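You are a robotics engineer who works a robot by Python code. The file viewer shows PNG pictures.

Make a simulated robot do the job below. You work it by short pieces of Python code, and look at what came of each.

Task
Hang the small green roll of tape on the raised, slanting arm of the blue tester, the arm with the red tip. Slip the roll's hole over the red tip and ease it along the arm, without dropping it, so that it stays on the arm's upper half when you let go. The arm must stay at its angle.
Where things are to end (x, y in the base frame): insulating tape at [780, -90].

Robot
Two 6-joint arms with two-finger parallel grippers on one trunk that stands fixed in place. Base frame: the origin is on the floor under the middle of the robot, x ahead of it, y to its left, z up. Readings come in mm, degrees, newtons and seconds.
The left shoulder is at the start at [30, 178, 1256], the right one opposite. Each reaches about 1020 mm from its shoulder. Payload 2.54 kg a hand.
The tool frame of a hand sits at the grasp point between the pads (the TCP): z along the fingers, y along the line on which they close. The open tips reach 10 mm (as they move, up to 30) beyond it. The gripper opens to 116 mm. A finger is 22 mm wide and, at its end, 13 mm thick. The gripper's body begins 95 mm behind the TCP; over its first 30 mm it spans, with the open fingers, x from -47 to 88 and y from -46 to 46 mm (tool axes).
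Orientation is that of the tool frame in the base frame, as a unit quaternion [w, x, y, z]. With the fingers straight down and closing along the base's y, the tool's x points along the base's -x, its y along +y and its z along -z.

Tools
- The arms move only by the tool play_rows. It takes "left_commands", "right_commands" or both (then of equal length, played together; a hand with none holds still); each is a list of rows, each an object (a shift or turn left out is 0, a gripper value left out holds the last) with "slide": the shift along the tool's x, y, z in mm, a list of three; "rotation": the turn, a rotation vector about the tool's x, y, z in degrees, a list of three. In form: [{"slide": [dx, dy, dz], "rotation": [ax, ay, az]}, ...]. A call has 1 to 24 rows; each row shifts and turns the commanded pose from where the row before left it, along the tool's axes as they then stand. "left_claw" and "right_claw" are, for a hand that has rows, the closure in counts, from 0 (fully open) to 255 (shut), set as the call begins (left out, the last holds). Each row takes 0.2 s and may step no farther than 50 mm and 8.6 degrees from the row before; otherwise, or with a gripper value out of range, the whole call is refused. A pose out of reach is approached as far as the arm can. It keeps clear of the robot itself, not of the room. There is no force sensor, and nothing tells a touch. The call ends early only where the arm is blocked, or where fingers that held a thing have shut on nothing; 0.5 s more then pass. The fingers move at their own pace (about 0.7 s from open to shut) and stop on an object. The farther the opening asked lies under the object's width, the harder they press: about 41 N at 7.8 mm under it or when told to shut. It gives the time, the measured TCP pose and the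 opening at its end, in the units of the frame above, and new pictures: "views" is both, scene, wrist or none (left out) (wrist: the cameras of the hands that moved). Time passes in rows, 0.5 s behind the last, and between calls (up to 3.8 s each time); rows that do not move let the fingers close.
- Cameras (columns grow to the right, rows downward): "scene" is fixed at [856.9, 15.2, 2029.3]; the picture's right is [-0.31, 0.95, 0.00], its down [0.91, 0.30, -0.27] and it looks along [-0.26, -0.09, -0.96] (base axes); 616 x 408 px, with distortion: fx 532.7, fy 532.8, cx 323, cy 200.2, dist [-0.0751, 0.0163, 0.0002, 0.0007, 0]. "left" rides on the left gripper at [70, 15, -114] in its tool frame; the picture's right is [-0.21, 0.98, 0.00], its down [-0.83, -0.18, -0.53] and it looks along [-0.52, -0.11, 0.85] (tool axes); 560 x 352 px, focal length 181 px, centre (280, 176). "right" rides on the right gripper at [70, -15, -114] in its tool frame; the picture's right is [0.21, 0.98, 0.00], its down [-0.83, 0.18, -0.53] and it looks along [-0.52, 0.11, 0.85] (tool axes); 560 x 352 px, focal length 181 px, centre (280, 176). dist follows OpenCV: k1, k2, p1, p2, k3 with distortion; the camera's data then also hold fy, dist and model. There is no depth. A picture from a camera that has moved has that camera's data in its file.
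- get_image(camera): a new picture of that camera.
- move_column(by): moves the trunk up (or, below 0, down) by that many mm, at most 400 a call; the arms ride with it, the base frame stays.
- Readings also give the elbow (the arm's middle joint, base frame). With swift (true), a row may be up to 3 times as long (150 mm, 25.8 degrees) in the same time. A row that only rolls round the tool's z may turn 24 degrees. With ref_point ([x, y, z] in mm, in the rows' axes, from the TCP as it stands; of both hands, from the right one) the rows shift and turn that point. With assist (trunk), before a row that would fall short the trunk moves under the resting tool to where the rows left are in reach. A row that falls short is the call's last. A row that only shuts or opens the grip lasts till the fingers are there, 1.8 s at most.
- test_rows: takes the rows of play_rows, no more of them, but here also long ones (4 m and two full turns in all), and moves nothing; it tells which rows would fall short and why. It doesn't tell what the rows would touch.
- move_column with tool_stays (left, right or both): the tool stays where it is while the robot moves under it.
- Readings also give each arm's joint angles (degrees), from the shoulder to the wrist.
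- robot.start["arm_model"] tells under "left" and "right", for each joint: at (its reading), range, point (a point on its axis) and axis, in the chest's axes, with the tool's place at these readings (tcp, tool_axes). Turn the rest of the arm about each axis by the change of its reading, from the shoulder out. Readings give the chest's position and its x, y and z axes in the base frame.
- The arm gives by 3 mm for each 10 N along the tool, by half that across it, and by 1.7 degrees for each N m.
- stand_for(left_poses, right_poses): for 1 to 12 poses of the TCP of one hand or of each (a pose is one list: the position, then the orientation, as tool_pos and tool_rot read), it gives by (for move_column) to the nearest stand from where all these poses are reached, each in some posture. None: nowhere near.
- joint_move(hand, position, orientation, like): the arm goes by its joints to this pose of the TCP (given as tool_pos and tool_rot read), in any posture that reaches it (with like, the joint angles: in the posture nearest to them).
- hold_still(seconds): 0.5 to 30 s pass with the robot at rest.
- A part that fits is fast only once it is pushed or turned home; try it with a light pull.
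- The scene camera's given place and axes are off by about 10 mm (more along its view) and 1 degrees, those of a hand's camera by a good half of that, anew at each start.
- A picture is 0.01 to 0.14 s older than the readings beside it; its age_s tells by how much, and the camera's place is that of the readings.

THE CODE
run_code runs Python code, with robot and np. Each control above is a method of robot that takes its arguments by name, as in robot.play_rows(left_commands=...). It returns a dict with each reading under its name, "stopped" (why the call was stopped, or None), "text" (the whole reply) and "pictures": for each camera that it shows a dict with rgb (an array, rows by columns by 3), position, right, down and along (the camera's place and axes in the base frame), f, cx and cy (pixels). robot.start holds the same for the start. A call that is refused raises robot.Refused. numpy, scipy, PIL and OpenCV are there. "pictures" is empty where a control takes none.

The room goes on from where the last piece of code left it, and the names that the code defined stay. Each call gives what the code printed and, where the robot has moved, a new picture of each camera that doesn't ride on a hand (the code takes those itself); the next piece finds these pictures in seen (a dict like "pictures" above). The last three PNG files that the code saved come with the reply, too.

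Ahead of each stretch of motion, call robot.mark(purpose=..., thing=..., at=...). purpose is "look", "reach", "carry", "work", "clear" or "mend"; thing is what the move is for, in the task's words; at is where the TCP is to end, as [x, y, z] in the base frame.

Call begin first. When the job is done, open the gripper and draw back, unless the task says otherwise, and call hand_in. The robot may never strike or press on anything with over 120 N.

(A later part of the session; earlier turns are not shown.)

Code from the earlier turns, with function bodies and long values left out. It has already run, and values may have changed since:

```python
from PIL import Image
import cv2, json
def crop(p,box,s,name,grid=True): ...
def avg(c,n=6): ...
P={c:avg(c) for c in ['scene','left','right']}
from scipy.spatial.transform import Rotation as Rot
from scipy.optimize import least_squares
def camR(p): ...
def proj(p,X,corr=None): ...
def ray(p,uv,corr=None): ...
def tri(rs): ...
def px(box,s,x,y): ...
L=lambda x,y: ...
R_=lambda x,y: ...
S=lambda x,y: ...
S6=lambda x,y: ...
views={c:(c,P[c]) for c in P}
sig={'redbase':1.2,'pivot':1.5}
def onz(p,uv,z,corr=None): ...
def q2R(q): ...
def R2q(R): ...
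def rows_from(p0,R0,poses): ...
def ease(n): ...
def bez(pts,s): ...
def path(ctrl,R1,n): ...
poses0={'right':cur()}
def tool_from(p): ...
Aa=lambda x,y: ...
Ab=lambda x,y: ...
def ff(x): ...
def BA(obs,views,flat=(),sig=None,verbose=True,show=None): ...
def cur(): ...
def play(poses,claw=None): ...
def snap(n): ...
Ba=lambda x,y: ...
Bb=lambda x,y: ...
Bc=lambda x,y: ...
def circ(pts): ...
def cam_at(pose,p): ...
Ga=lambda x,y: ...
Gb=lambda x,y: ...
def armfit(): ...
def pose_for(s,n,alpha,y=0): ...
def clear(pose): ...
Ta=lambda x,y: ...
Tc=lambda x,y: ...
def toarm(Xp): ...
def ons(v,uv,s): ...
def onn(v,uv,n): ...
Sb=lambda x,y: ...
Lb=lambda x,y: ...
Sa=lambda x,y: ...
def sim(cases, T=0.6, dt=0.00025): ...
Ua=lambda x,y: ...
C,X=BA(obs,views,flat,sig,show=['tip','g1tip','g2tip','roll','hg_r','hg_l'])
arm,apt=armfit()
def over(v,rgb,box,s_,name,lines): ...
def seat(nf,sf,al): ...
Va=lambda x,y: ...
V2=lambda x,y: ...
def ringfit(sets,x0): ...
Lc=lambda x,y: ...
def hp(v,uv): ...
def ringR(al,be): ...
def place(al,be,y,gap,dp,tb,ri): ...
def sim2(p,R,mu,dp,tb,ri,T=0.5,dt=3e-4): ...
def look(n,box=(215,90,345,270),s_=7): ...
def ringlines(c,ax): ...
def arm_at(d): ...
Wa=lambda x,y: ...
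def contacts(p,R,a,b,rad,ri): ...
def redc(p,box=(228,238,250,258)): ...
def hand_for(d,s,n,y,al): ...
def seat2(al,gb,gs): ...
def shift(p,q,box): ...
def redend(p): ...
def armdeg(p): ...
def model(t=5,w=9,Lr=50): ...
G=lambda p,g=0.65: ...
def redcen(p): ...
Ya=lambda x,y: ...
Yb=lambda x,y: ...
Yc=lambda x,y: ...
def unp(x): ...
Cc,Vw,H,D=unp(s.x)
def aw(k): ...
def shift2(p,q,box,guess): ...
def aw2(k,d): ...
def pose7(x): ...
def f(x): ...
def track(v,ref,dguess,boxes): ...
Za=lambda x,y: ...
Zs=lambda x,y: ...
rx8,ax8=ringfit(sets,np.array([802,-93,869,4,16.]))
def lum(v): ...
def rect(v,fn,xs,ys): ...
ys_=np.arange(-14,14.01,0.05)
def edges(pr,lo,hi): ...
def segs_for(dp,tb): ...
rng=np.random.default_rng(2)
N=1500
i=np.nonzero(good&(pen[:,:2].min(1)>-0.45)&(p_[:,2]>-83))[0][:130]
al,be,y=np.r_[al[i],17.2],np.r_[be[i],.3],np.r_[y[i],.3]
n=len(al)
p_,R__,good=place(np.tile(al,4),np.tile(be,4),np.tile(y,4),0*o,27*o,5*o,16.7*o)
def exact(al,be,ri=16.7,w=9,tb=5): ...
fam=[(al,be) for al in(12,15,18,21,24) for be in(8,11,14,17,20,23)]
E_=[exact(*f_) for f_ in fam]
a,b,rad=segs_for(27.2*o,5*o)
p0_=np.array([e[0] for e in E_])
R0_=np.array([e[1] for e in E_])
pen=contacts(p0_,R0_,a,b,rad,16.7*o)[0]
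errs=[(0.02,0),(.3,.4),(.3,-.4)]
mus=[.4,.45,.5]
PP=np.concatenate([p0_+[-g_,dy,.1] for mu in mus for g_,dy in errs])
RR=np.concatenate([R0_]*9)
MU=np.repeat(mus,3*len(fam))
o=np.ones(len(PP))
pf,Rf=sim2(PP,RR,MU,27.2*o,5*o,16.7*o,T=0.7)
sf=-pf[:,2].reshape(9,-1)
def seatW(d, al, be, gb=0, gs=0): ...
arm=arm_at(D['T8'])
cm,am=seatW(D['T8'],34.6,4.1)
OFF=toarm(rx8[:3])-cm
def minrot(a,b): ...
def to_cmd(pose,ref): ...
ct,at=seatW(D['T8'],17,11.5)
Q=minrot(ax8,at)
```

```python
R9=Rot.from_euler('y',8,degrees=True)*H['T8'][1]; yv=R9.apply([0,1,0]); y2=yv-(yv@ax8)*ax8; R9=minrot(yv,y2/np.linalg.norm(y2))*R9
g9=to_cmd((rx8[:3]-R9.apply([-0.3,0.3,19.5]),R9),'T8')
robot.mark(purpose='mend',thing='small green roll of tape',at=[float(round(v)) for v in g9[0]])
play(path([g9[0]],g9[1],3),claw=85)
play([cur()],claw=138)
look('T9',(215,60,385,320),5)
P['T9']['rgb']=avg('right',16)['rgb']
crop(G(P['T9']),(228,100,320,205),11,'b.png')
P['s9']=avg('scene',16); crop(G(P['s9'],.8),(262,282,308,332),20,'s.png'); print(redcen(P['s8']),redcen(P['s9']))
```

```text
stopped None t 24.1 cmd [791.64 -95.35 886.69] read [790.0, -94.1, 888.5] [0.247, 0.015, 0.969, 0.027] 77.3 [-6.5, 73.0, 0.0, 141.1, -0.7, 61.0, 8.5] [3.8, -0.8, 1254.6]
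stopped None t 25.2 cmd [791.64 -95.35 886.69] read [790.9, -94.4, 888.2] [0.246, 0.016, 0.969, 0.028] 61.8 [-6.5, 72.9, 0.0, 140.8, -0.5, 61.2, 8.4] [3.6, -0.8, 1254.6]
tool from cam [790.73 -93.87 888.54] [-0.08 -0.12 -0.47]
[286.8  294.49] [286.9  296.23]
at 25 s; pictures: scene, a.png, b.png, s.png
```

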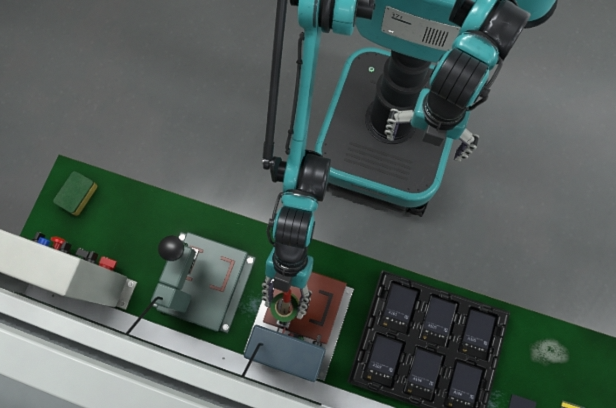

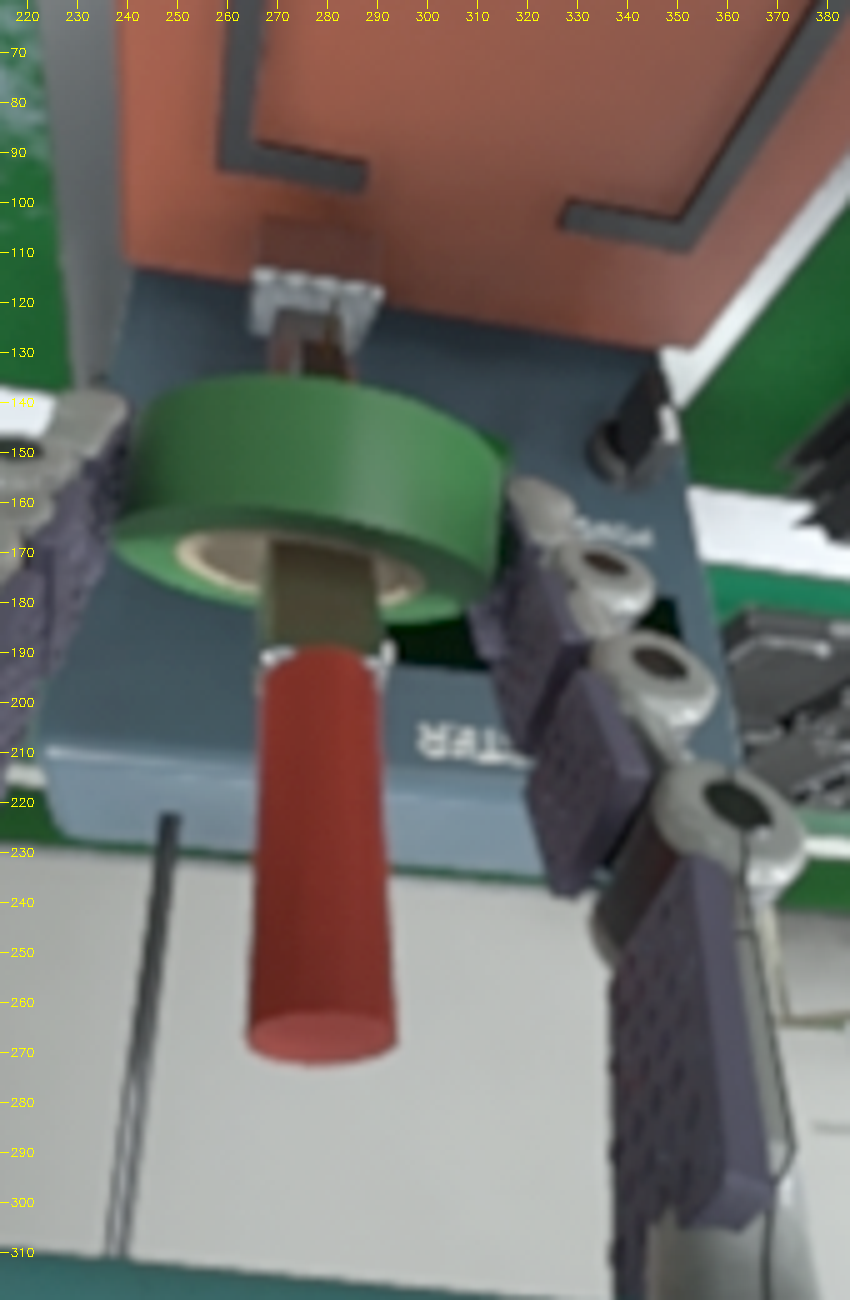

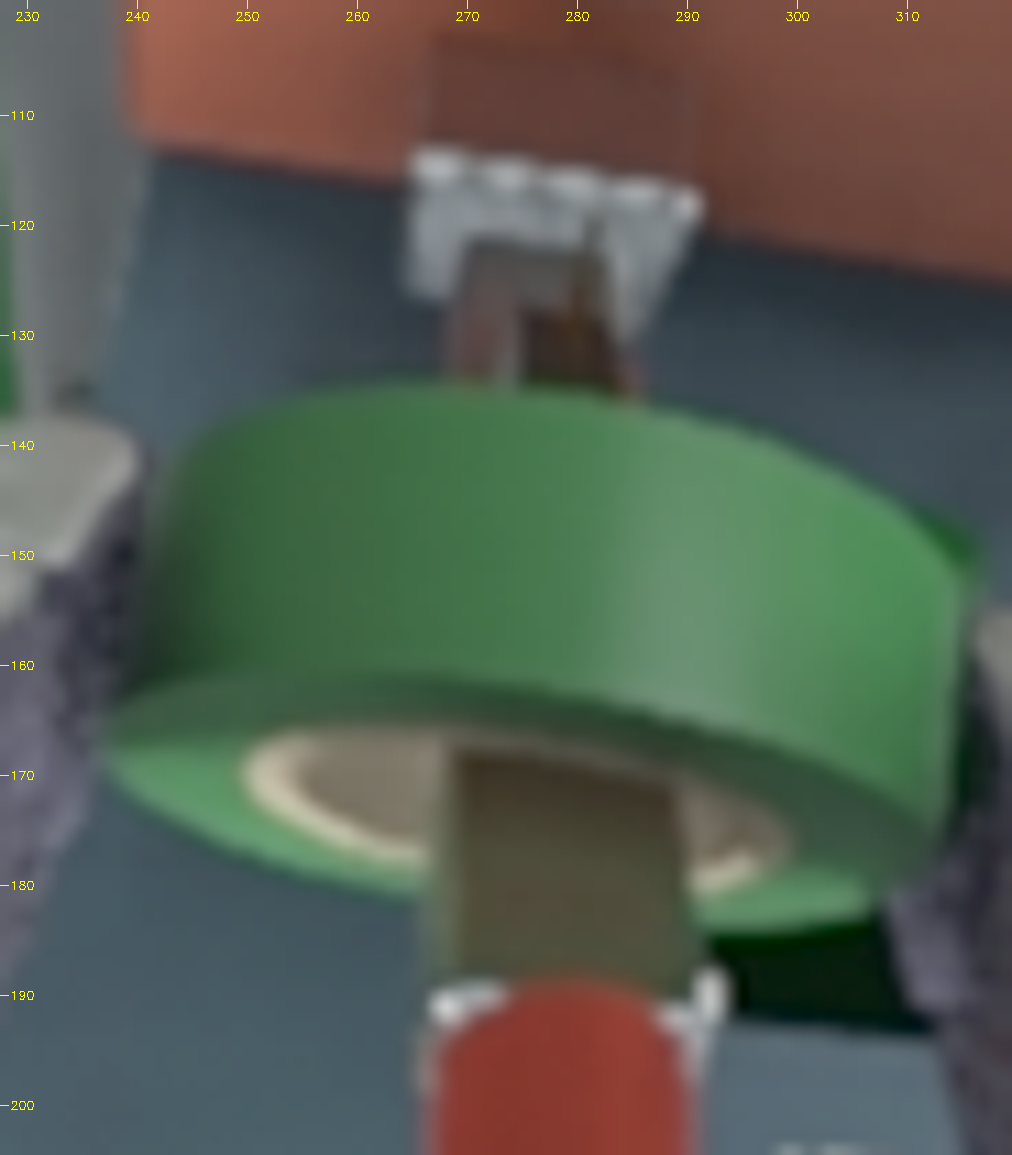

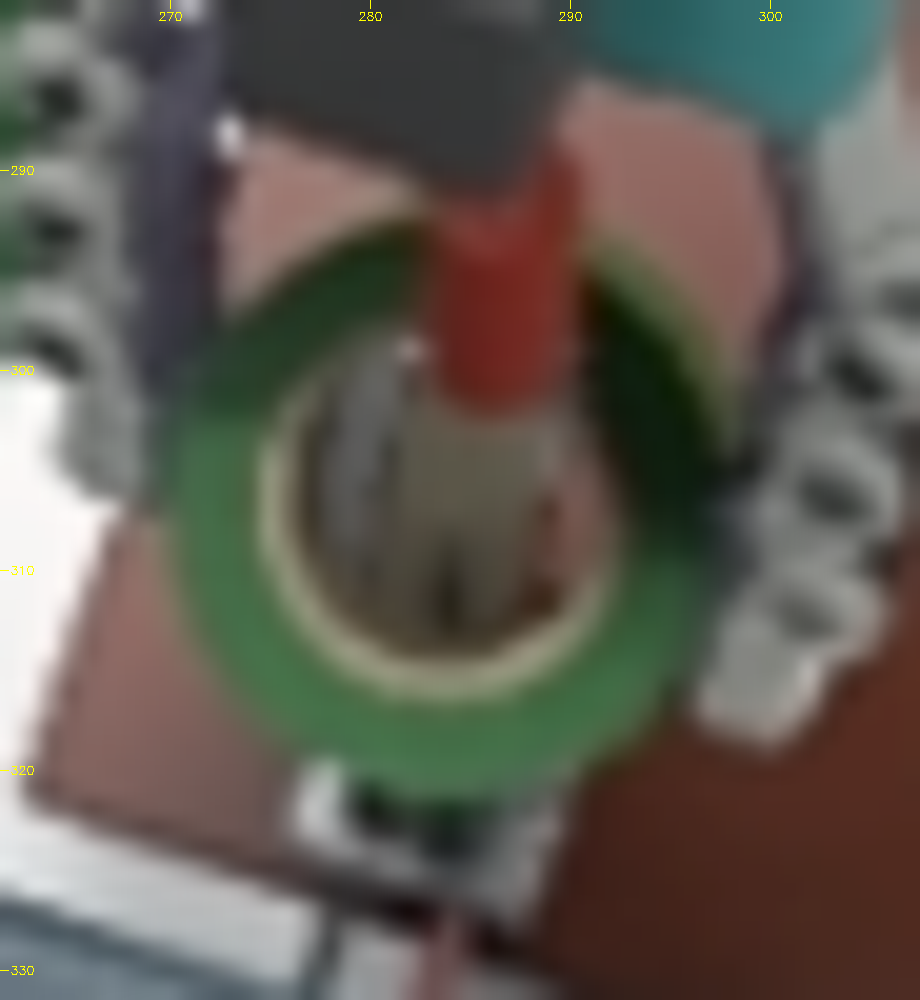

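```python
def locate(v,pts,dprior,off=(0,0,0.3)):
    ps=lambda x:(poses0[v][0]+x[:3],Rot.from_rotvec(np.radians(x[3:6]))*poses0[v][1])
    def f(x):
        V=cam_at(ps(x),P[v]); r=[]
        for k,uv in pts.items(): r+=list((proj(V,aw2(k,x[6]),Cc['hand'])[0]-uv)/max(sig.get(k,.4),.35))
        return np.r_[r,(x[:3]-off)/.7,x[3:6]/.2,(x[6]-dprior[0])/dprior[1]]
    s=least_squares(f,np.r_[np.zeros(6),dprior[0]],loss='soft_l1',f_scale=2); print(v,s.x,'cost',s.cost); H[v]=ps(s.x); D[v]=s.x[6]; views[v]=('right',cam_at(H[v],P[v])); C[v]=Cc['hand']
Na=lambda x,y:px((215,60),5,x,y)
locate('T9',dict(br_fr=Na(236,157),br_fl=Na(684,239),pl_fr=Na(122,262),pl_fl=Na(700,350),hg_r=Za(411,160),hg_l=Za(704,203),cable=Na(170,817),tip=Na(322,1039),sh_r=Za(433,990),sh_l=Za(722,1008),red_f=Za(580,973),g2tip=Za(594,222)),(0.45,.12))
arm=arm_at(D['T9'])
sets=[('T9',31.3,9.5,[Za(*a) for a in[(104,750),(160,815),(280,872),(400,902),(740,940),(850,926),(946,855),(220,682),(400,675),(600,700),(780,745),(890,795)]]),
('T9',31.3,-9.5,[Za(*a) for a in[(200,432),(320,392),(450,381),(600,395),(750,432),(860,480),(945,560)]]),
('T9',20.2,9.5,[Za(*a) for a in[(241,772),(310,732),(420,724),(700,772),(793,845),(730,893),(320,838)]]),
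('scene',18.5,9.5,[Zs(*a) for a in[(277,500),(323,618),(450,680),(580,622)]])]
rx9,ax9=ringfit(sets,rx8)
def abe(axw):
    q=toarm(arm[:3]+axw); rv_=minrot(np.array([0,0,1.]),np.array([q[1],-q[2],-q[0]])).as_rotvec(); return -np.degrees(rv_[1]),-np.degrees(rv_[0])
al9,be9=abe(ax9); cm,am=seatW(D['T9'],al9,be9); OFF9=toarm(rx9[:3])-cm; print(al9,be9,OFF9,OFF)
RC=H['T9'][1].inv().apply(rx9[:3]-H['T9'][0]); RA=H['T9'][1].inv().apply(ax9); print(RC,RA)
pp=[]
for u in (.08,.28,.55,.79,.94,1):
    ct,at=seatW(D['T9'],al9+(17.5-al9)*u,be9+(11.5-be9)*u,0.5*min(1,2*u),0.7*min(1,4*u)); R=minrot(ax9,at)*H['T9'][1]
    pp.append(to_cmd((apt(arm,*(ct+OFF9))-R.apply(RC),R),'T9')); print(pp[-1][0],ct)
print(robot.test_rows(right_commands=rows_from(*cur(),pp))['text'])
```

```text
T9 [-0.16 -0.25  0.9  -0.16  0.2   0.08  0.54] cost 11.686123621570639
ring [800.82 -94.49 870.8    3.14  14.18] axis [ 0.24 -0.05  0.97] rms 0.43341350810803725 arm frame [82.73  1.86 -0.91] [-0.82 -0.56 -0.05]
34.3755120089676 3.3029494757177713 [-1.35  0.63  0.13] [-0.01  0.55  0.82]
[-0.23  0.28 19.24] [-0.68  0.01 -0.74]
[790.75 -95.67 886.98] [83.42  1.52 -1.22]
[788.61 -96.42 887.56] [81.87  2.22 -1.64]
[786.01 -97.32 887.63] [80.45  3.17 -2.12]
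[783.63 -98.01 887.54] [79.2   4.16 -2.46]
[782.22 -98.41 887.45] [78.43  4.74 -2.66]
[781.66 -98.54 887.4 ] [78.12  4.97 -2.72]
every row is in reach
at 25 s; pictures: scene
```

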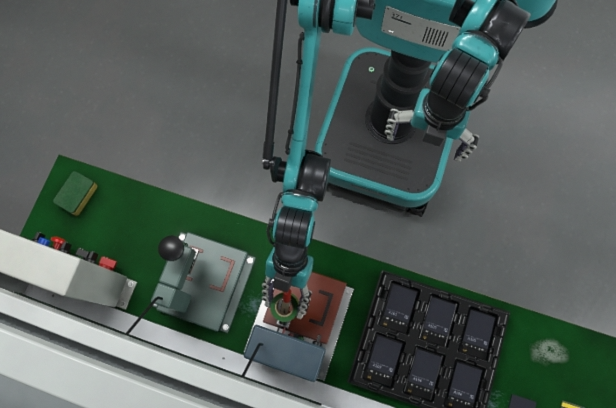

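```python
robot.mark(purpose='mend',thing='small green roll of tape',at=[float(round(v)) for v in pp[-1][0]])
play(pp)
look('U1',(215,60,385,320),5)
P['U1']['rgb']=avg('right',16)['rgb']
crop(G(P['U1']),(205,40,385,310),5,'a.png')
crop(G(P['U1']),(228,85,320,205),10,'b.png')
P['s10']=avg('scene',16); crop(G(P['s10'],.8),(262,282,308,332),20,'s.png'); print(redcen(P['scene']),redcen(P['s7']),redcen(P['s8']),redcen(P['s10']))
print('roll in hand',shift2(P['T9'],P['U1'],(246,163,263,180),(0,0)))
```

```text
stopped None t 26.9 cmd [781.66 -98.54 887.4 ] read [780.4, -98.8, 888.3] [0.38, 0.053, 0.919, 0.091] 61.8 [-4.9, 73.3, 0.0, 155.2, 5.5, 44.1, 9.2] [3.8, -1.0, 1254.6]
tool from cam [779.26 -99.32 889.05] [-0.13 -0.07 -0.32]
[286.55 295.25] [286.81 294.68] [286.8  294.49] [287.13 293.65]
roll in hand [-0.57 -0.48]
at 27 s; pictures: scene, a.png, b.png, s.png
```

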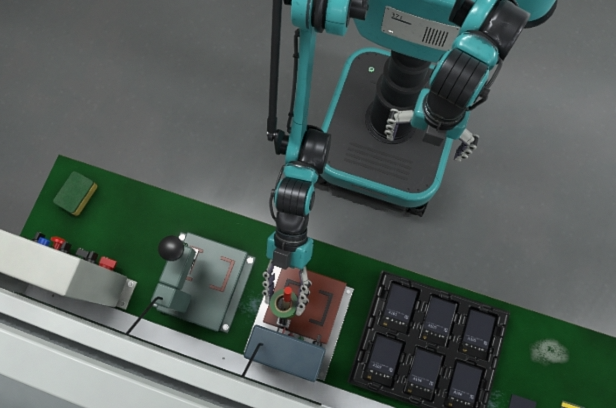

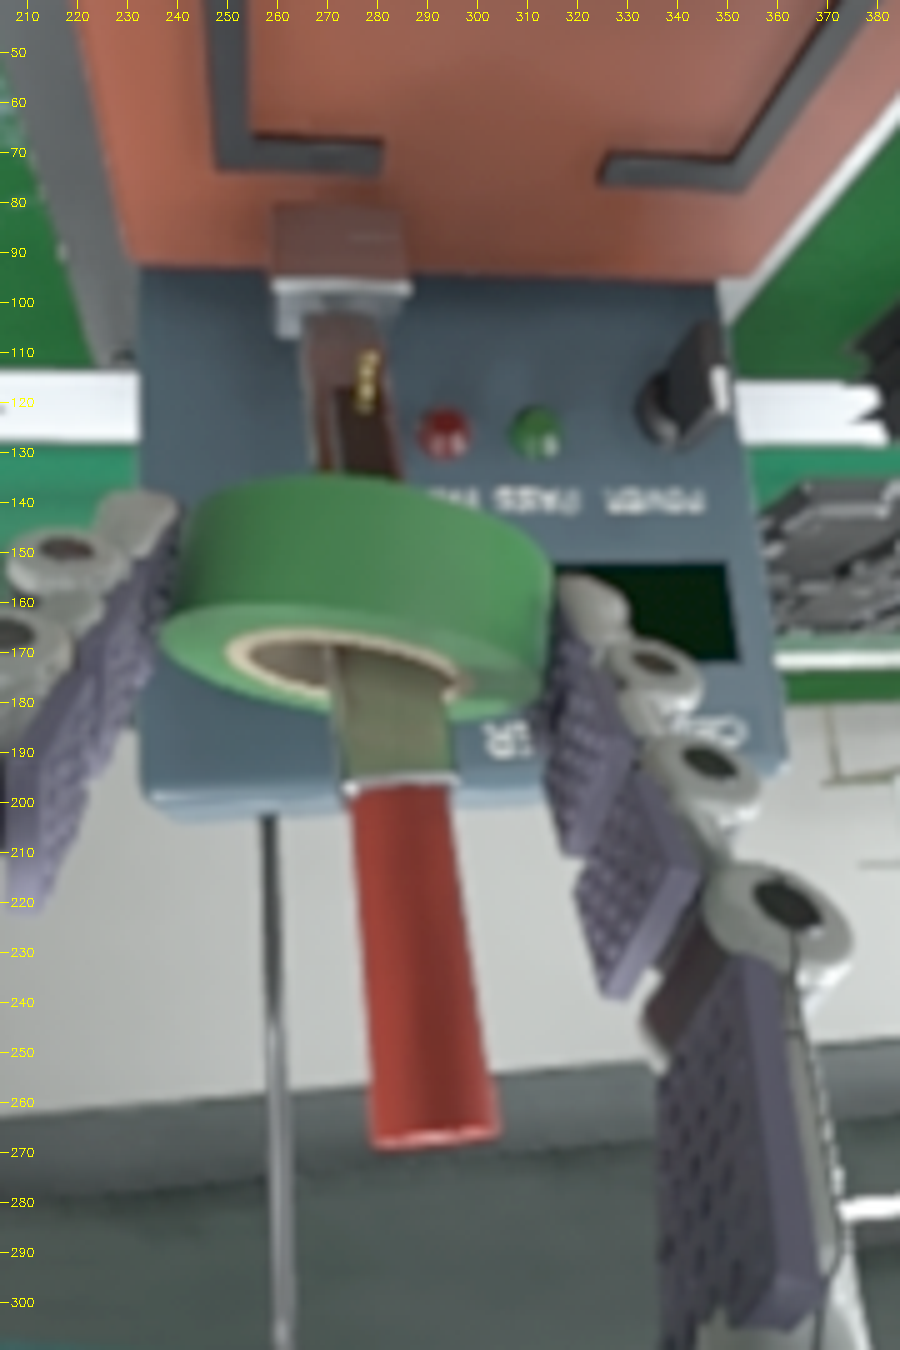

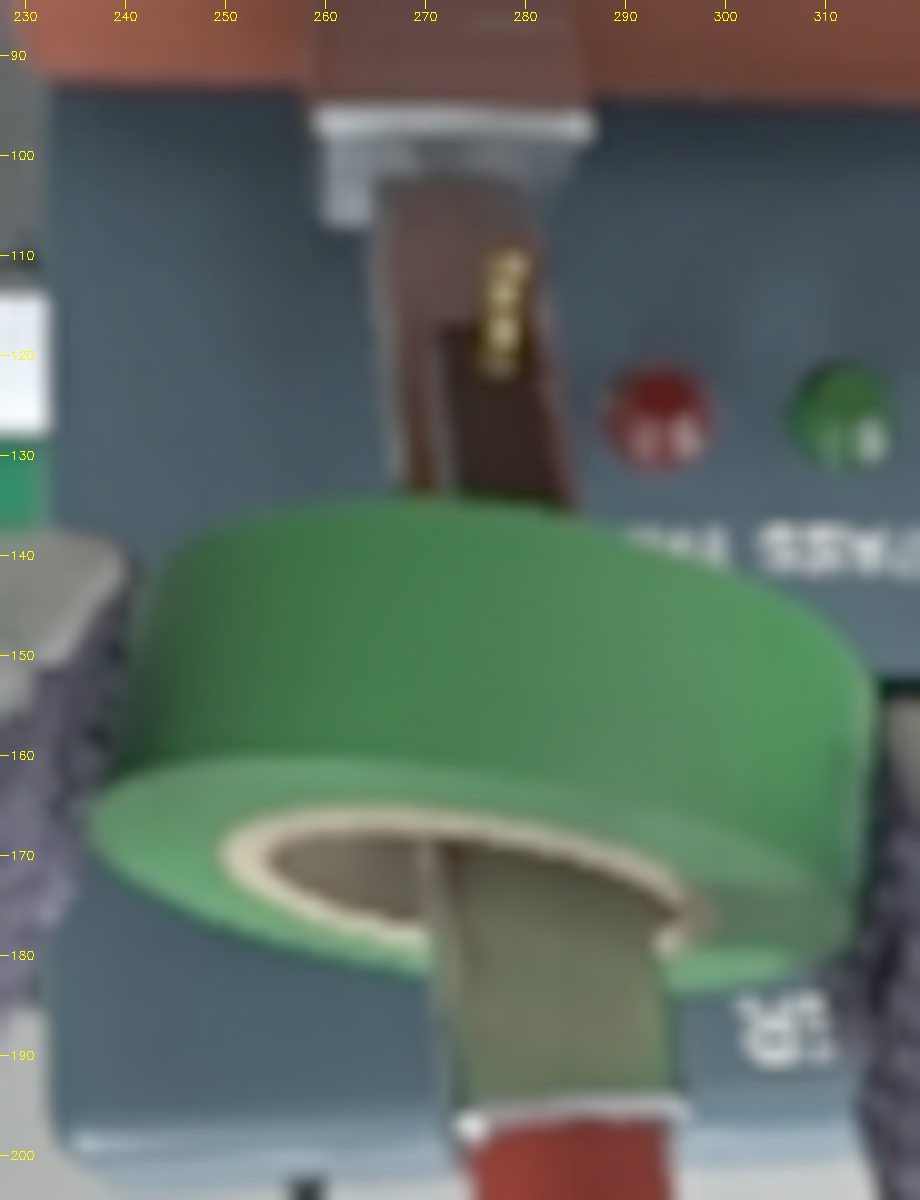

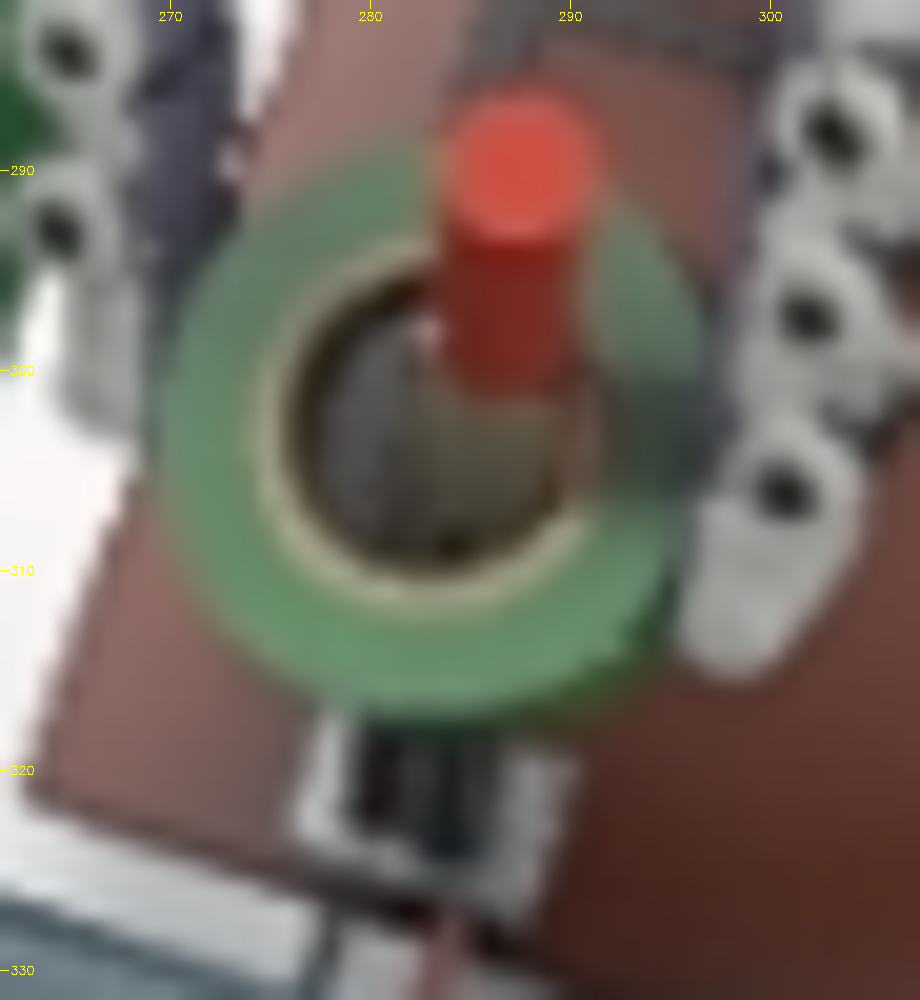

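```python
Ma=lambda x,y:px((205,40),5,x,y); Mb=lambda x,y:px((228,85),10,x,y)
locate('U1',dict(br_fr=Ma(234,155),br_fl=Ma(740,180),pl_fr=Ma(128,263),pl_fl=Ma(752,283),hg_r=Mb(313,117),hg_l=Mb(596,125),cable=Ma(268,817),tip=Ma(436,1139),sh_r=Mb(457,1112),sh_l=Mb(684,1104),g2tip=Mb(510,256),g2base=Mb(500,365),ledg=Mb(841,416)),(1.35,.12))
arm=arm_at(D['U1'])
sets=[('U1',31.3,9.5,[Mb(*a) for a in[(86,830),(150,890),(280,945),(400,971),(700,995),(790,978),(850,925),(180,766),(320,758),(480,770)]]),
('U1',31.3,-9.5,[Mb(*a) for a in[(190,537),(290,505),(410,495),(550,509),(680,545),(790,595),(862,660)]]),
('U1',20.2,9.5,[Mb(*a) for a in[(219,852),(280,816),(390,806),(540,825),(660,868),(718,920),(300,913),(400,940)]]),
('scene',18.5,9.5,[Zs(*a) for a in[(271,430),(315,550),(430,595),(550,550),(325,305)]])]
ru,au=ringfit(sets,np.r_[H['U1'][0]+H['U1'][1].apply(RC),11,-3])
for c_,a_ in [(ru[:3],au),(H['U1'][0]+H['U1'][1].apply(RC),H['U1'][1].apply(RA))]:
    al_,be_=abe(a_); cm,_=seatW(D['U1'],al_,be_); print(round(al_,1),round(be_,1),toarm(c_),'off from model seat',toarm(c_)-cm)
print('OFF9',OFF9)
ims=[]
for v in ('T9','U1'):
    im=rect(v,lambda y,s:(s,5.7,y),np.arange(-20,20,.0625),np.arange(40,84,.0625)); im=np.clip(im*1.5,0,255).astype(np.uint8); im=np.dstack([im]*3).copy()
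    for y in range(-18,19,2): cv2.line(im,((y+20)*16,0),((y+20)*16,10),(255,255,0)); cv2.putText(im,str(y),((y+20)*16-8,24),0,.35,(255,255,0))
    ims.append(im)
    print(v,'red centre y',[round((edges(pr,-10,-5)+edges(pr,5,10))/2,2) for pr in [rect(v,lambda y,s:(s,0,y),ys_,np.arange(s_-2,s_+2.1,1)).mean(0) for s_ in (6,14,22,30,38)]])
Image.fromarray(np.hstack(ims)).save('b.png')
```

```text
U1 [-0.31 -0.71 -0.45 -0.27  0.23  0.21  1.4 ] cost 14.979774929056635
ring [795.97 -96.89 873.05  10.75  -2.17] axis [-0.04 -0.19  0.98] rms 0.281915399740686 arm frame [78.87  4.28 -3.31] [-0.93 -0.32 -0.19]
18.6 10.9 [78.87  4.28 -3.31] off from model seat [-0.3  -0.93 -0.67]
18.4 11.4 [77.91  4.84 -3.04] off from model seat [-1.21 -0.42 -0.3 ]
OFF9 [-1.35  0.63  0.13]
T9 red centre y [np.float64(0.33), np.float64(0.44), np.float64(0.55), np.float64(0.53), np.float64(0.65)]
U1 red centre y [np.float64(0.57), np.float64(0.66), np.float64(0.71), np.float64(0.75), np.float64(0.78)]
at 27 s; pictures: b.png
```

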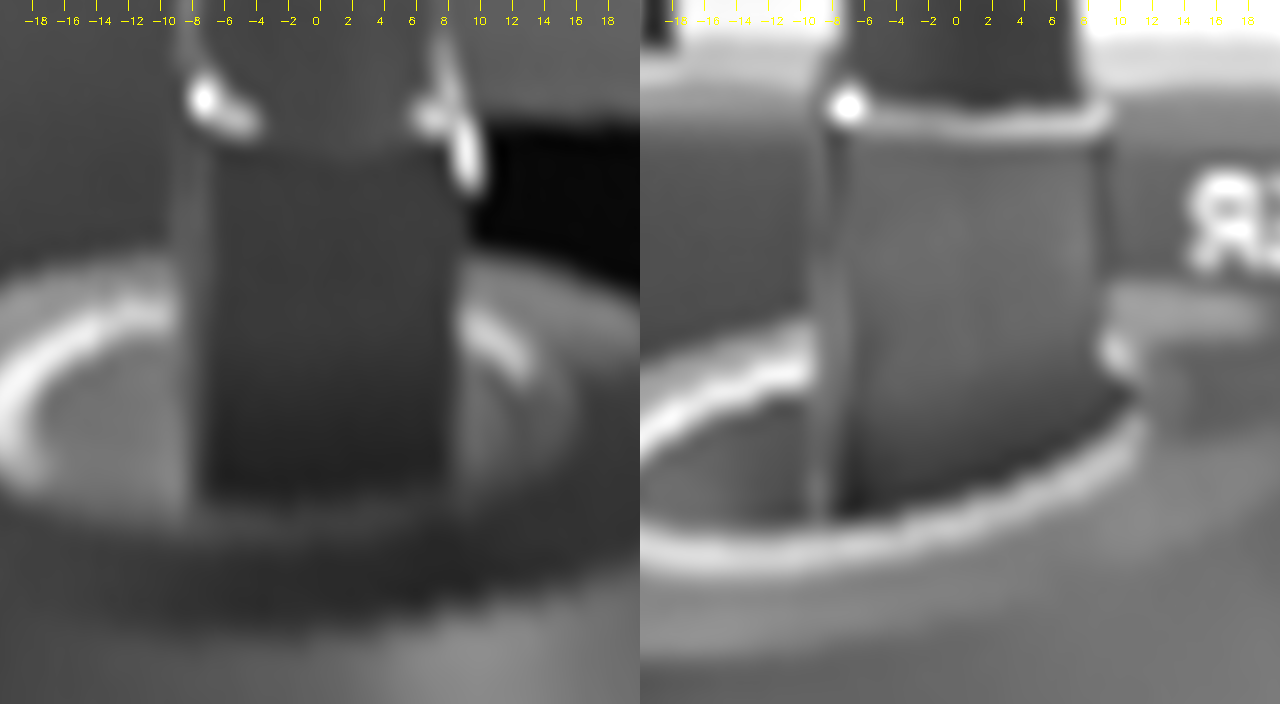

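```python
al_,be_=18.5,11.1; pm,Rm,nf=exact(al_,be_); dn=np.arange(0,9,.05); o=np.ones(len(dn)); a,b,rad=segs_for(26*o,5*o)
pen=contacts(pm+np.c_[-dn,0*o,.8*o],np.array([Rm]*len(dn)),a,b,rad,16.7*o)[0]; free=dn[np.argmax(pen[:,2:8].max(1)>0)]; print('free play',free,pen[np.argmax(pen[:,2:8].max(1)>0)])
arm=arm_at(D['U1']); c_now=(toarm(ru[:3])+toarm(H['U1'][0]+H['U1'][1].apply(RC)))/2; RCu=H['U1'][1].inv().apply(apt(arm,*c_now)-H['U1'][0]); c_seat=c_now+[0.3,0.95,1.25]
def hp_(d,c):
    R=Rot.from_euler('y',D['U1']-d,degrees=True)*H['U1'][1]; return to_cmd((apt(arm_at(d),*c)-R.apply(RCu),R),'U1')
pp=[hp_(1.2,c_seat+[-.8,-0.7*free,0]),hp_(-0.2,c_seat+[-.8,-free,0]),hp_(-0.25,c_seat+[-.8,-free,0]),hp_(0.2,c_seat+[-.8,-1.0,0]),hp_(0.45,c_seat+[-.3,0,0]),hp_(0.45,c_seat)]
for p,R in pp: print(p-cur()[0])
assert 1.5<free<7 and max(np.linalg.norm(p-cur()[0]) for p,R in pp)<10
robot.mark(purpose='mend',thing='small green roll of tape',at=[float(round(v)) for v in pp[-1][0]])
play(pp)
look('U2'); P['U2']['rgb']=avg('right',16)['rgb']
crop(G(P['U2']),(205,40,385,310),5,'a.png')
crop(G(P['U2']),(228,85,320,205),10,'b.png')
P['s11']=avg('scene',16); crop(G(P['s11'],.8),(262,282,308,332),20,'s.png')
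dsc=lambda p:(redcen(p)-redcen(P['scene']))@np.array([.41,-1.07])/(.41**2+1.07**2)
print('arm deg',dsc(P['s10']),dsc(P['s11']))
print('roll in hand',shift2(P['U1'],P['U2'],(246,163,263,180),(0,0)))
bxU={'tip':(273,258,310,275),'hg_r':(254,78,290,99),'br_fr':(242,58,286,78),'cable':(250,195,268,212),'pl_fr':(222,84,242,102),'br_fl':(318,62,362,84),'ledg':(303,118,320,134)}
track('U2','U1',D['U1']+dsc(P['s11'])-dsc(P['s10']),bxU)
arm=arm_at(D['U2']); print('centre',toarm(H['U2'][0]+H['U2'][1].apply(RCu)),'wanted',c_seat)
```

```text
free play 5.45 [-2.9  -4.37  0.01 -6.98 -1.65 -3.12 -1.65 -3.12 -0.83]
[2.84 1.25 1.67]
[6.82 1.25 3.37]
[6.91 1.25 3.41]
[1.93 1.25 1.54]
[0.73 1.25 0.51]
[0.84 1.25 0.23]
stopped None t 28.1 cmd [782.5  -97.29 887.64] read [781.4, -97.2, 888.8] [0.374, 0.053, 0.922, 0.091] 61.8 [-5.0, 73.0, 0.0, 154.5, 5.3, 44.8, 9.4] [3.6, -0.9, 1254.6]
tool from cam [781.53 -98.45 888.1 ] [-0.07 -0.22 -0.6 ]
arm deg 1.4841274988149382 1.0672014387798545
roll in hand [ 0.01 -0.02]
tip pred [-1.75  0.58] seen [-1.19 -1.48]
hg_r pred [-1.17  0.8 ] seen [-1.08 -0.19]
br_fr pred [-1.23  0.95] seen [-0.95 -0.13]
cable pred [-0.94  1.21] seen [-0.9  -0.11]
pl_fr pred [-0.95  1.2 ] seen [-0.37 -0.17]
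br_fl pred [-1.57  0.86] seen [-1.46 -0.14]
ledg pred [-1.    0.88] seen [-0.93 -0.12]
off plan [-0.57 -0.49  0.95  0.05 -0.4   0.15  1.  ] 6.05164565169874
centre [77.49  4.7  -2.37] wanted [78.69  5.51 -1.93]
at 28 s; pictures: scene, a.png, b.png, s.png
```

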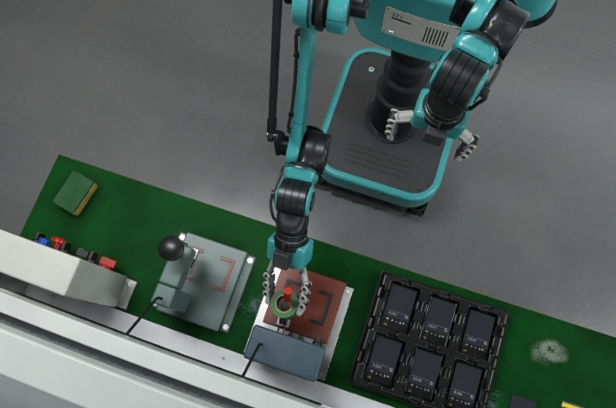

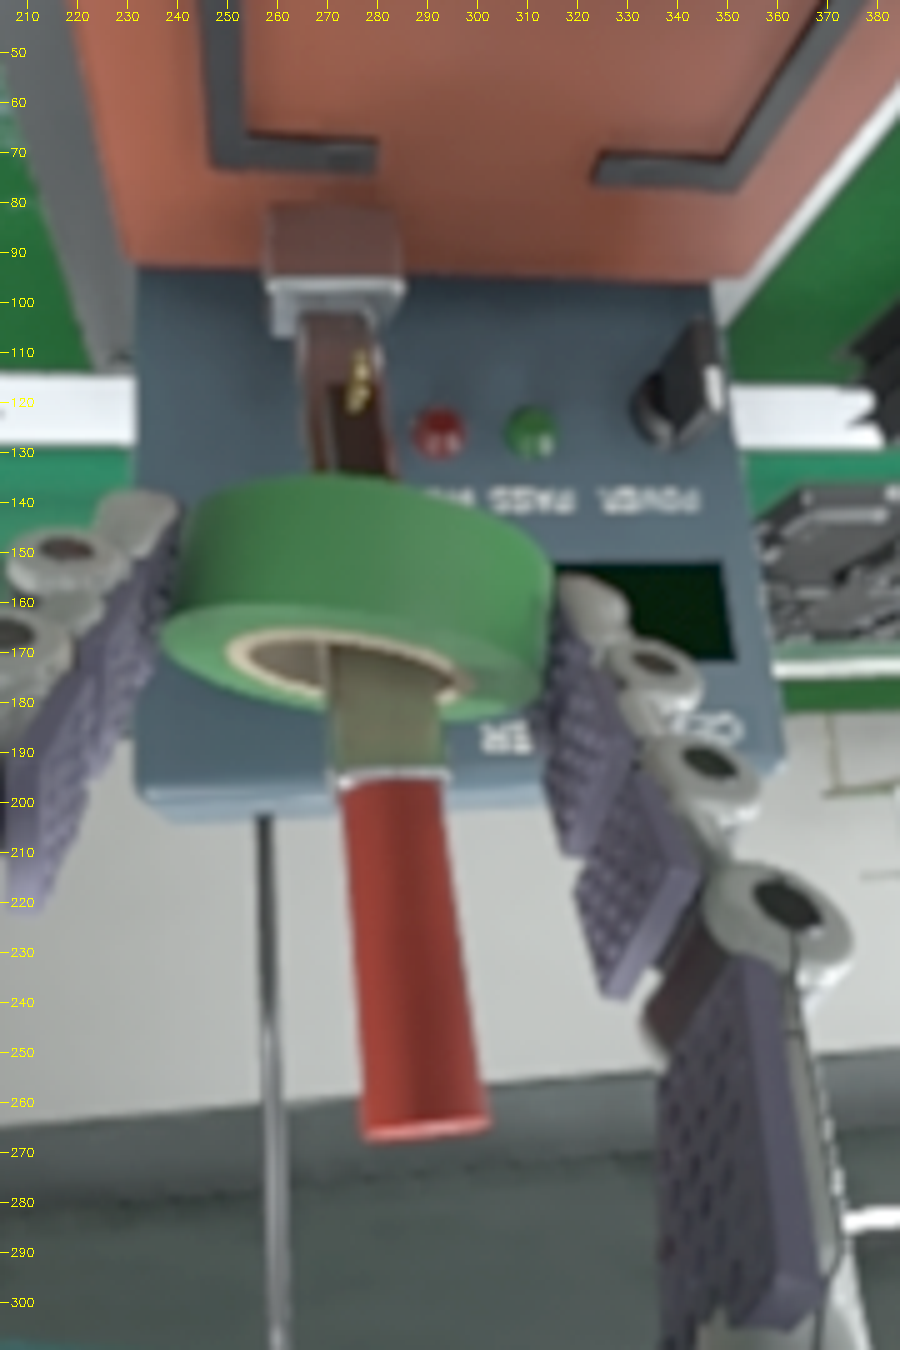

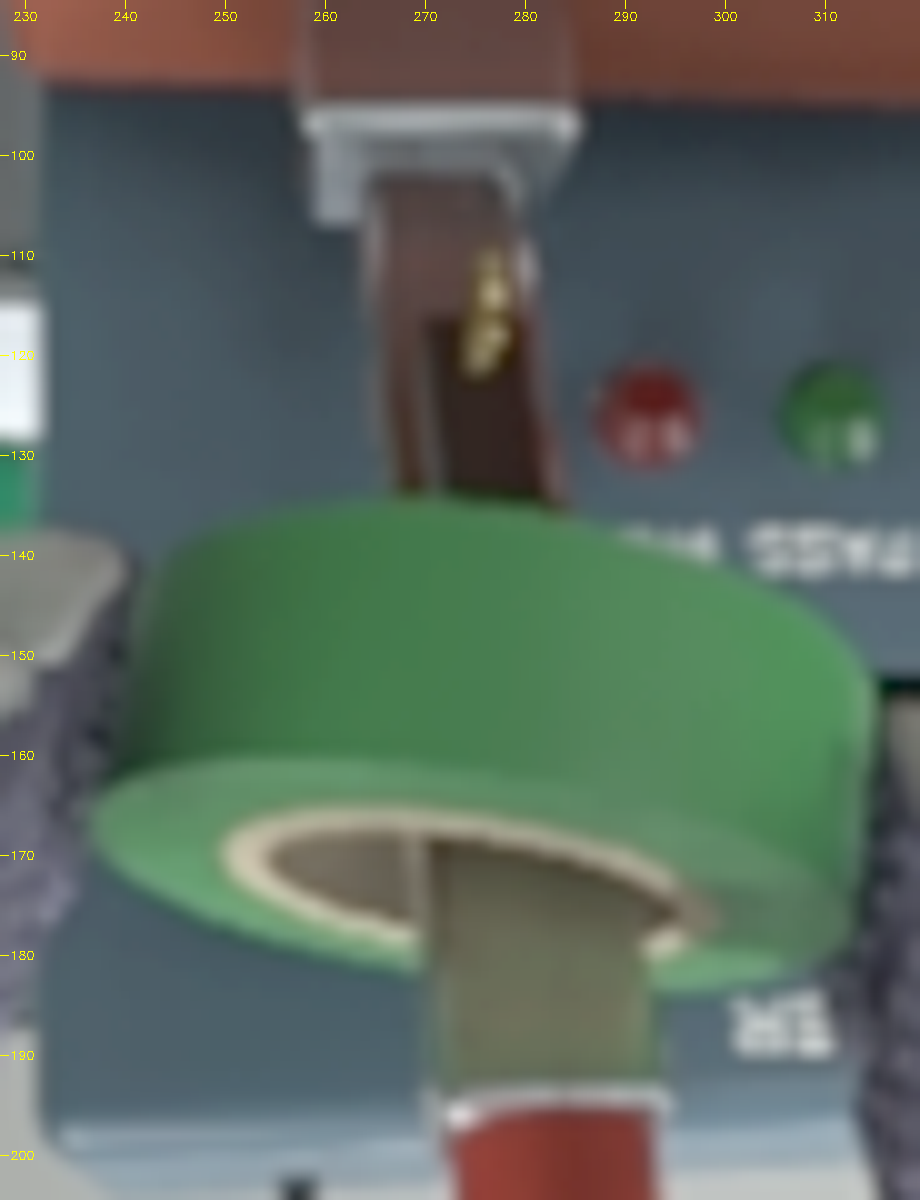

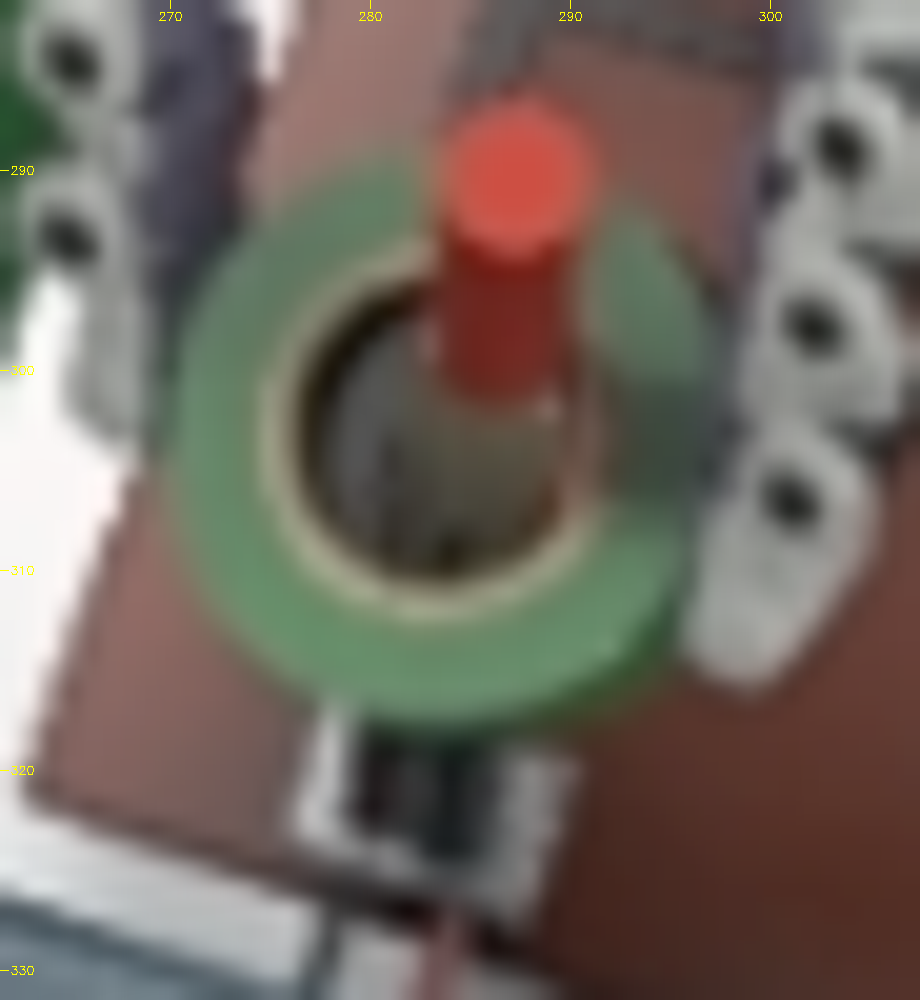

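```python
c2=toarm(H['U2'][0]+H['U2'][1].apply(RCu)); dc=apt(arm,78.6,5.2,-1.85)-apt(arm,*c2); print(dc)
p0,R0=cur(); robot.mark(purpose='mend',thing='small green roll of tape',at=[float(round(v)) for v in p0+dc])
play([(p0+0.6*dc,R0),(p0+dc,R0)])
look('U3'); P['U3']['rgb']=avg('right',16)['rgb']
P['s12']=avg('scene',16); print('arm deg',dsc(P['s11']),dsc(P['s12']))
track('U3','U1',D['U1']+dsc(P['s12'])-dsc(P['s10']),bxU)
arm=arm_at(D['U3']); print('centre',toarm(H['U3'][0]+H['U3'][1].apply(RCu)))
crop(G(P['U3']),(228,85,320,205),8,'a.png')
```

```text
[-0.07  0.52 -1.22]
stopped None t 28.7 cmd [782.43 -96.77 886.42] read [780.6, -95.9, 887.9] [0.374, 0.054, 0.922, 0.089] 61.8 [-5.1, 73.2, 0.0, 154.6, 5.2, 44.9, 9.5] [3.5, -0.9, 1254.6]
tool from cam [780.53 -96.48 888.32] [-0.16 -0.39 -0.5 ]
arm deg 1.0672014387798545 1.2287734439869678
tip pred [-2.36  2.66] seen [-3.05  0.73]
hg_r pred [-1.63  1.82] seen [-1.59  1.28]
br_fr pred [-1.72  1.99] seen [-1.44  1.28]
cable pred [-1.31  2.18] seen [-1.38  0.99]
pl_fr pred [-1.4   2.11] seen [-1.04  1.22]
br_fl pred [-1.89  1.83] seen [-1.94  1.43]
ledg pred [-1.32  1.78] seen [-1.37  1.18]
off plan [-0.98  0.01  0.86 -0.14 -0.34  0.01  1.14] 2.5384497103430848
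centre [78.55  5.4  -1.43]
at 29 s; pictures: scene, r.png, a.png
```

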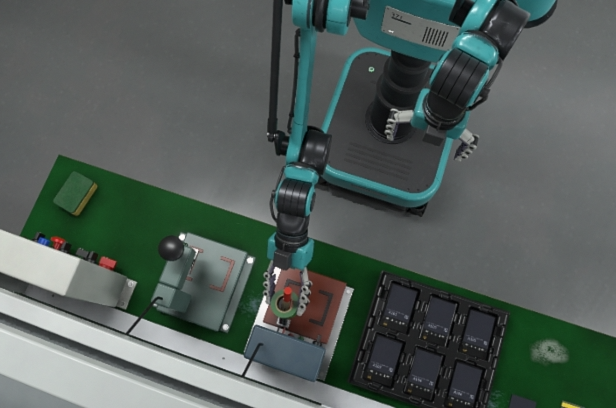

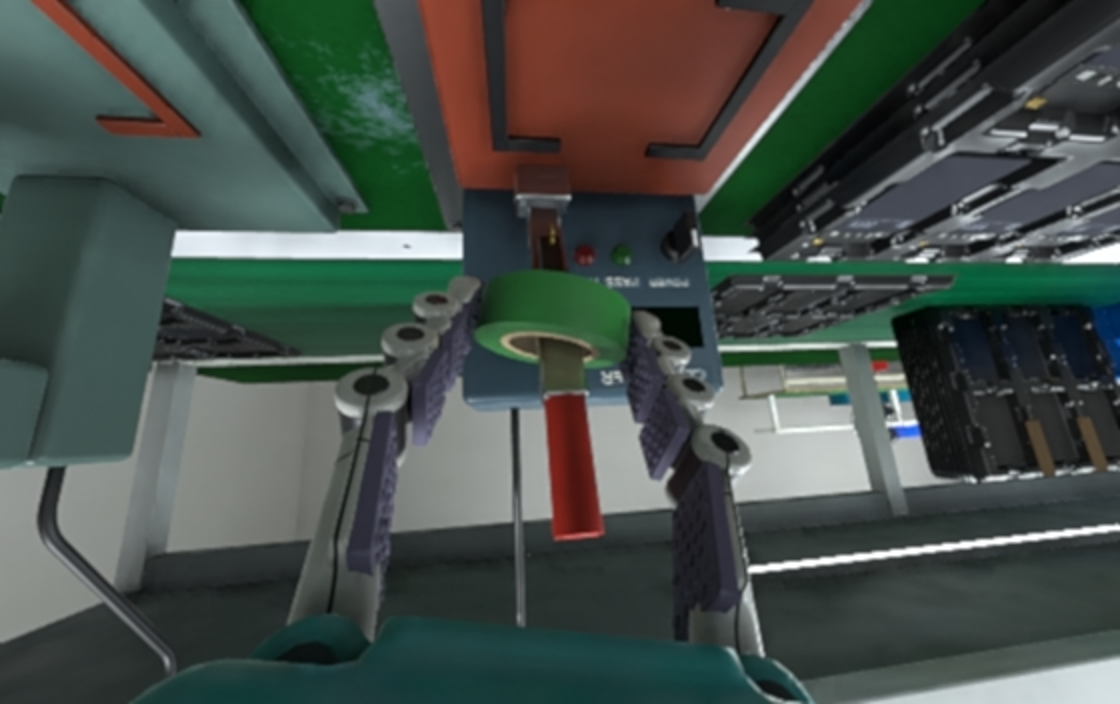

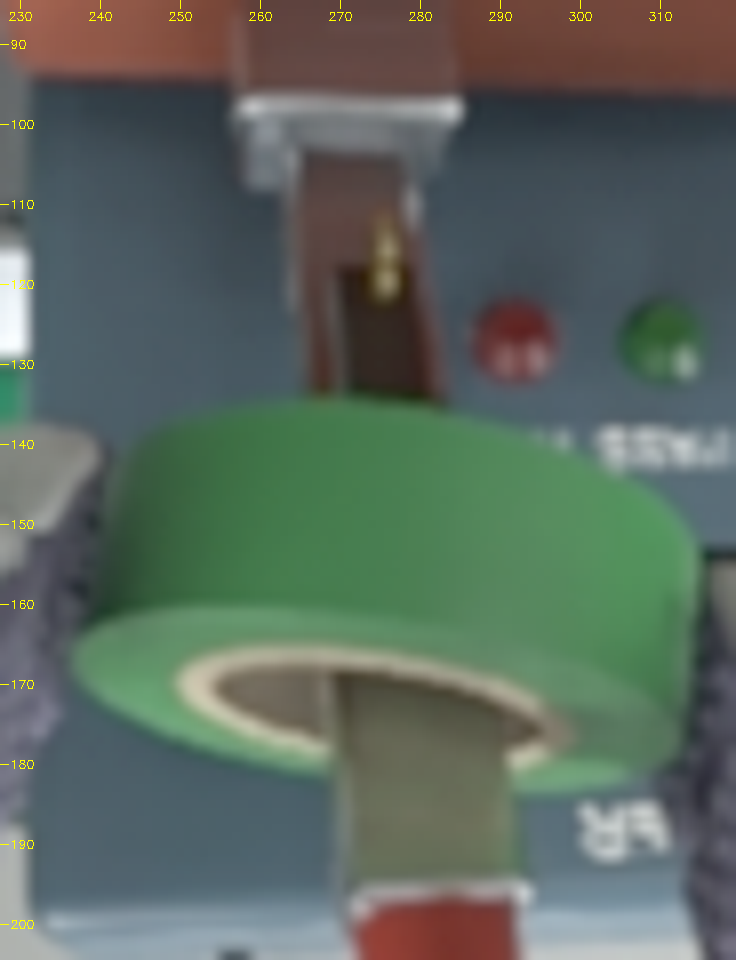

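```python
p0,R0=cur(); pe=p0+[0,-0.35,0]
robot.mark(purpose='clear',thing='small green roll of tape',at=[float(round(v)) for v in pe])
play([(pe,R0),(pe,R0)],claw=50)
look('U4'); P['U4']['rgb']=avg('right',16)['rgb']
P['s13']=avg('scene',16); print('arm deg',dsc(P['s13'])); crop(G(P['s13'],.8),(262,282,308,332),20,'s.png')
track('U4','U1',D['U1']+dsc(P['s13'])-dsc(P['s10']),bxU)
crop(G(P['U4']),(228,85,320,205),10,'a.png')
```

```text
stopped None t 29.7 cmd [782.43 -97.12 886.42] read [780.6, -95.7, 887.6] [0.373, 0.054, 0.922, 0.089] 93.5 [-5.1, 73.3, 0.0, 154.5, 5.2, 44.9, 9.5] [3.6, -0.9, 1254.6]
tool from cam [781.57 -96.58 887.79] [-0.12 -0.07 -0.44]
arm deg 1.8775567431938676
tip pred [-1.37  2.18] seen [-2.09  2.35]
hg_r pred [-1.3   1.83] seen [-1.54  1.7 ]
br_fr pred [-1.37  2.01] seen [-1.43  1.79]
cable pred [-1.04  2.17] seen [-1.34  1.79]
pl_fr pred [-1.1   2.11] seen [-1.02  1.62]
br_fl pred [-1.59  1.85] seen [-1.56  2.  ]
ledg pred [-1.05  1.78] seen [-1.2   1.72]
off plan [-0.46  0.21 -0.2  -0.12 -0.35  0.1   1.79] 2.723989074163203
at 30 s; pictures: scene, r.png, s.png, a.png
```

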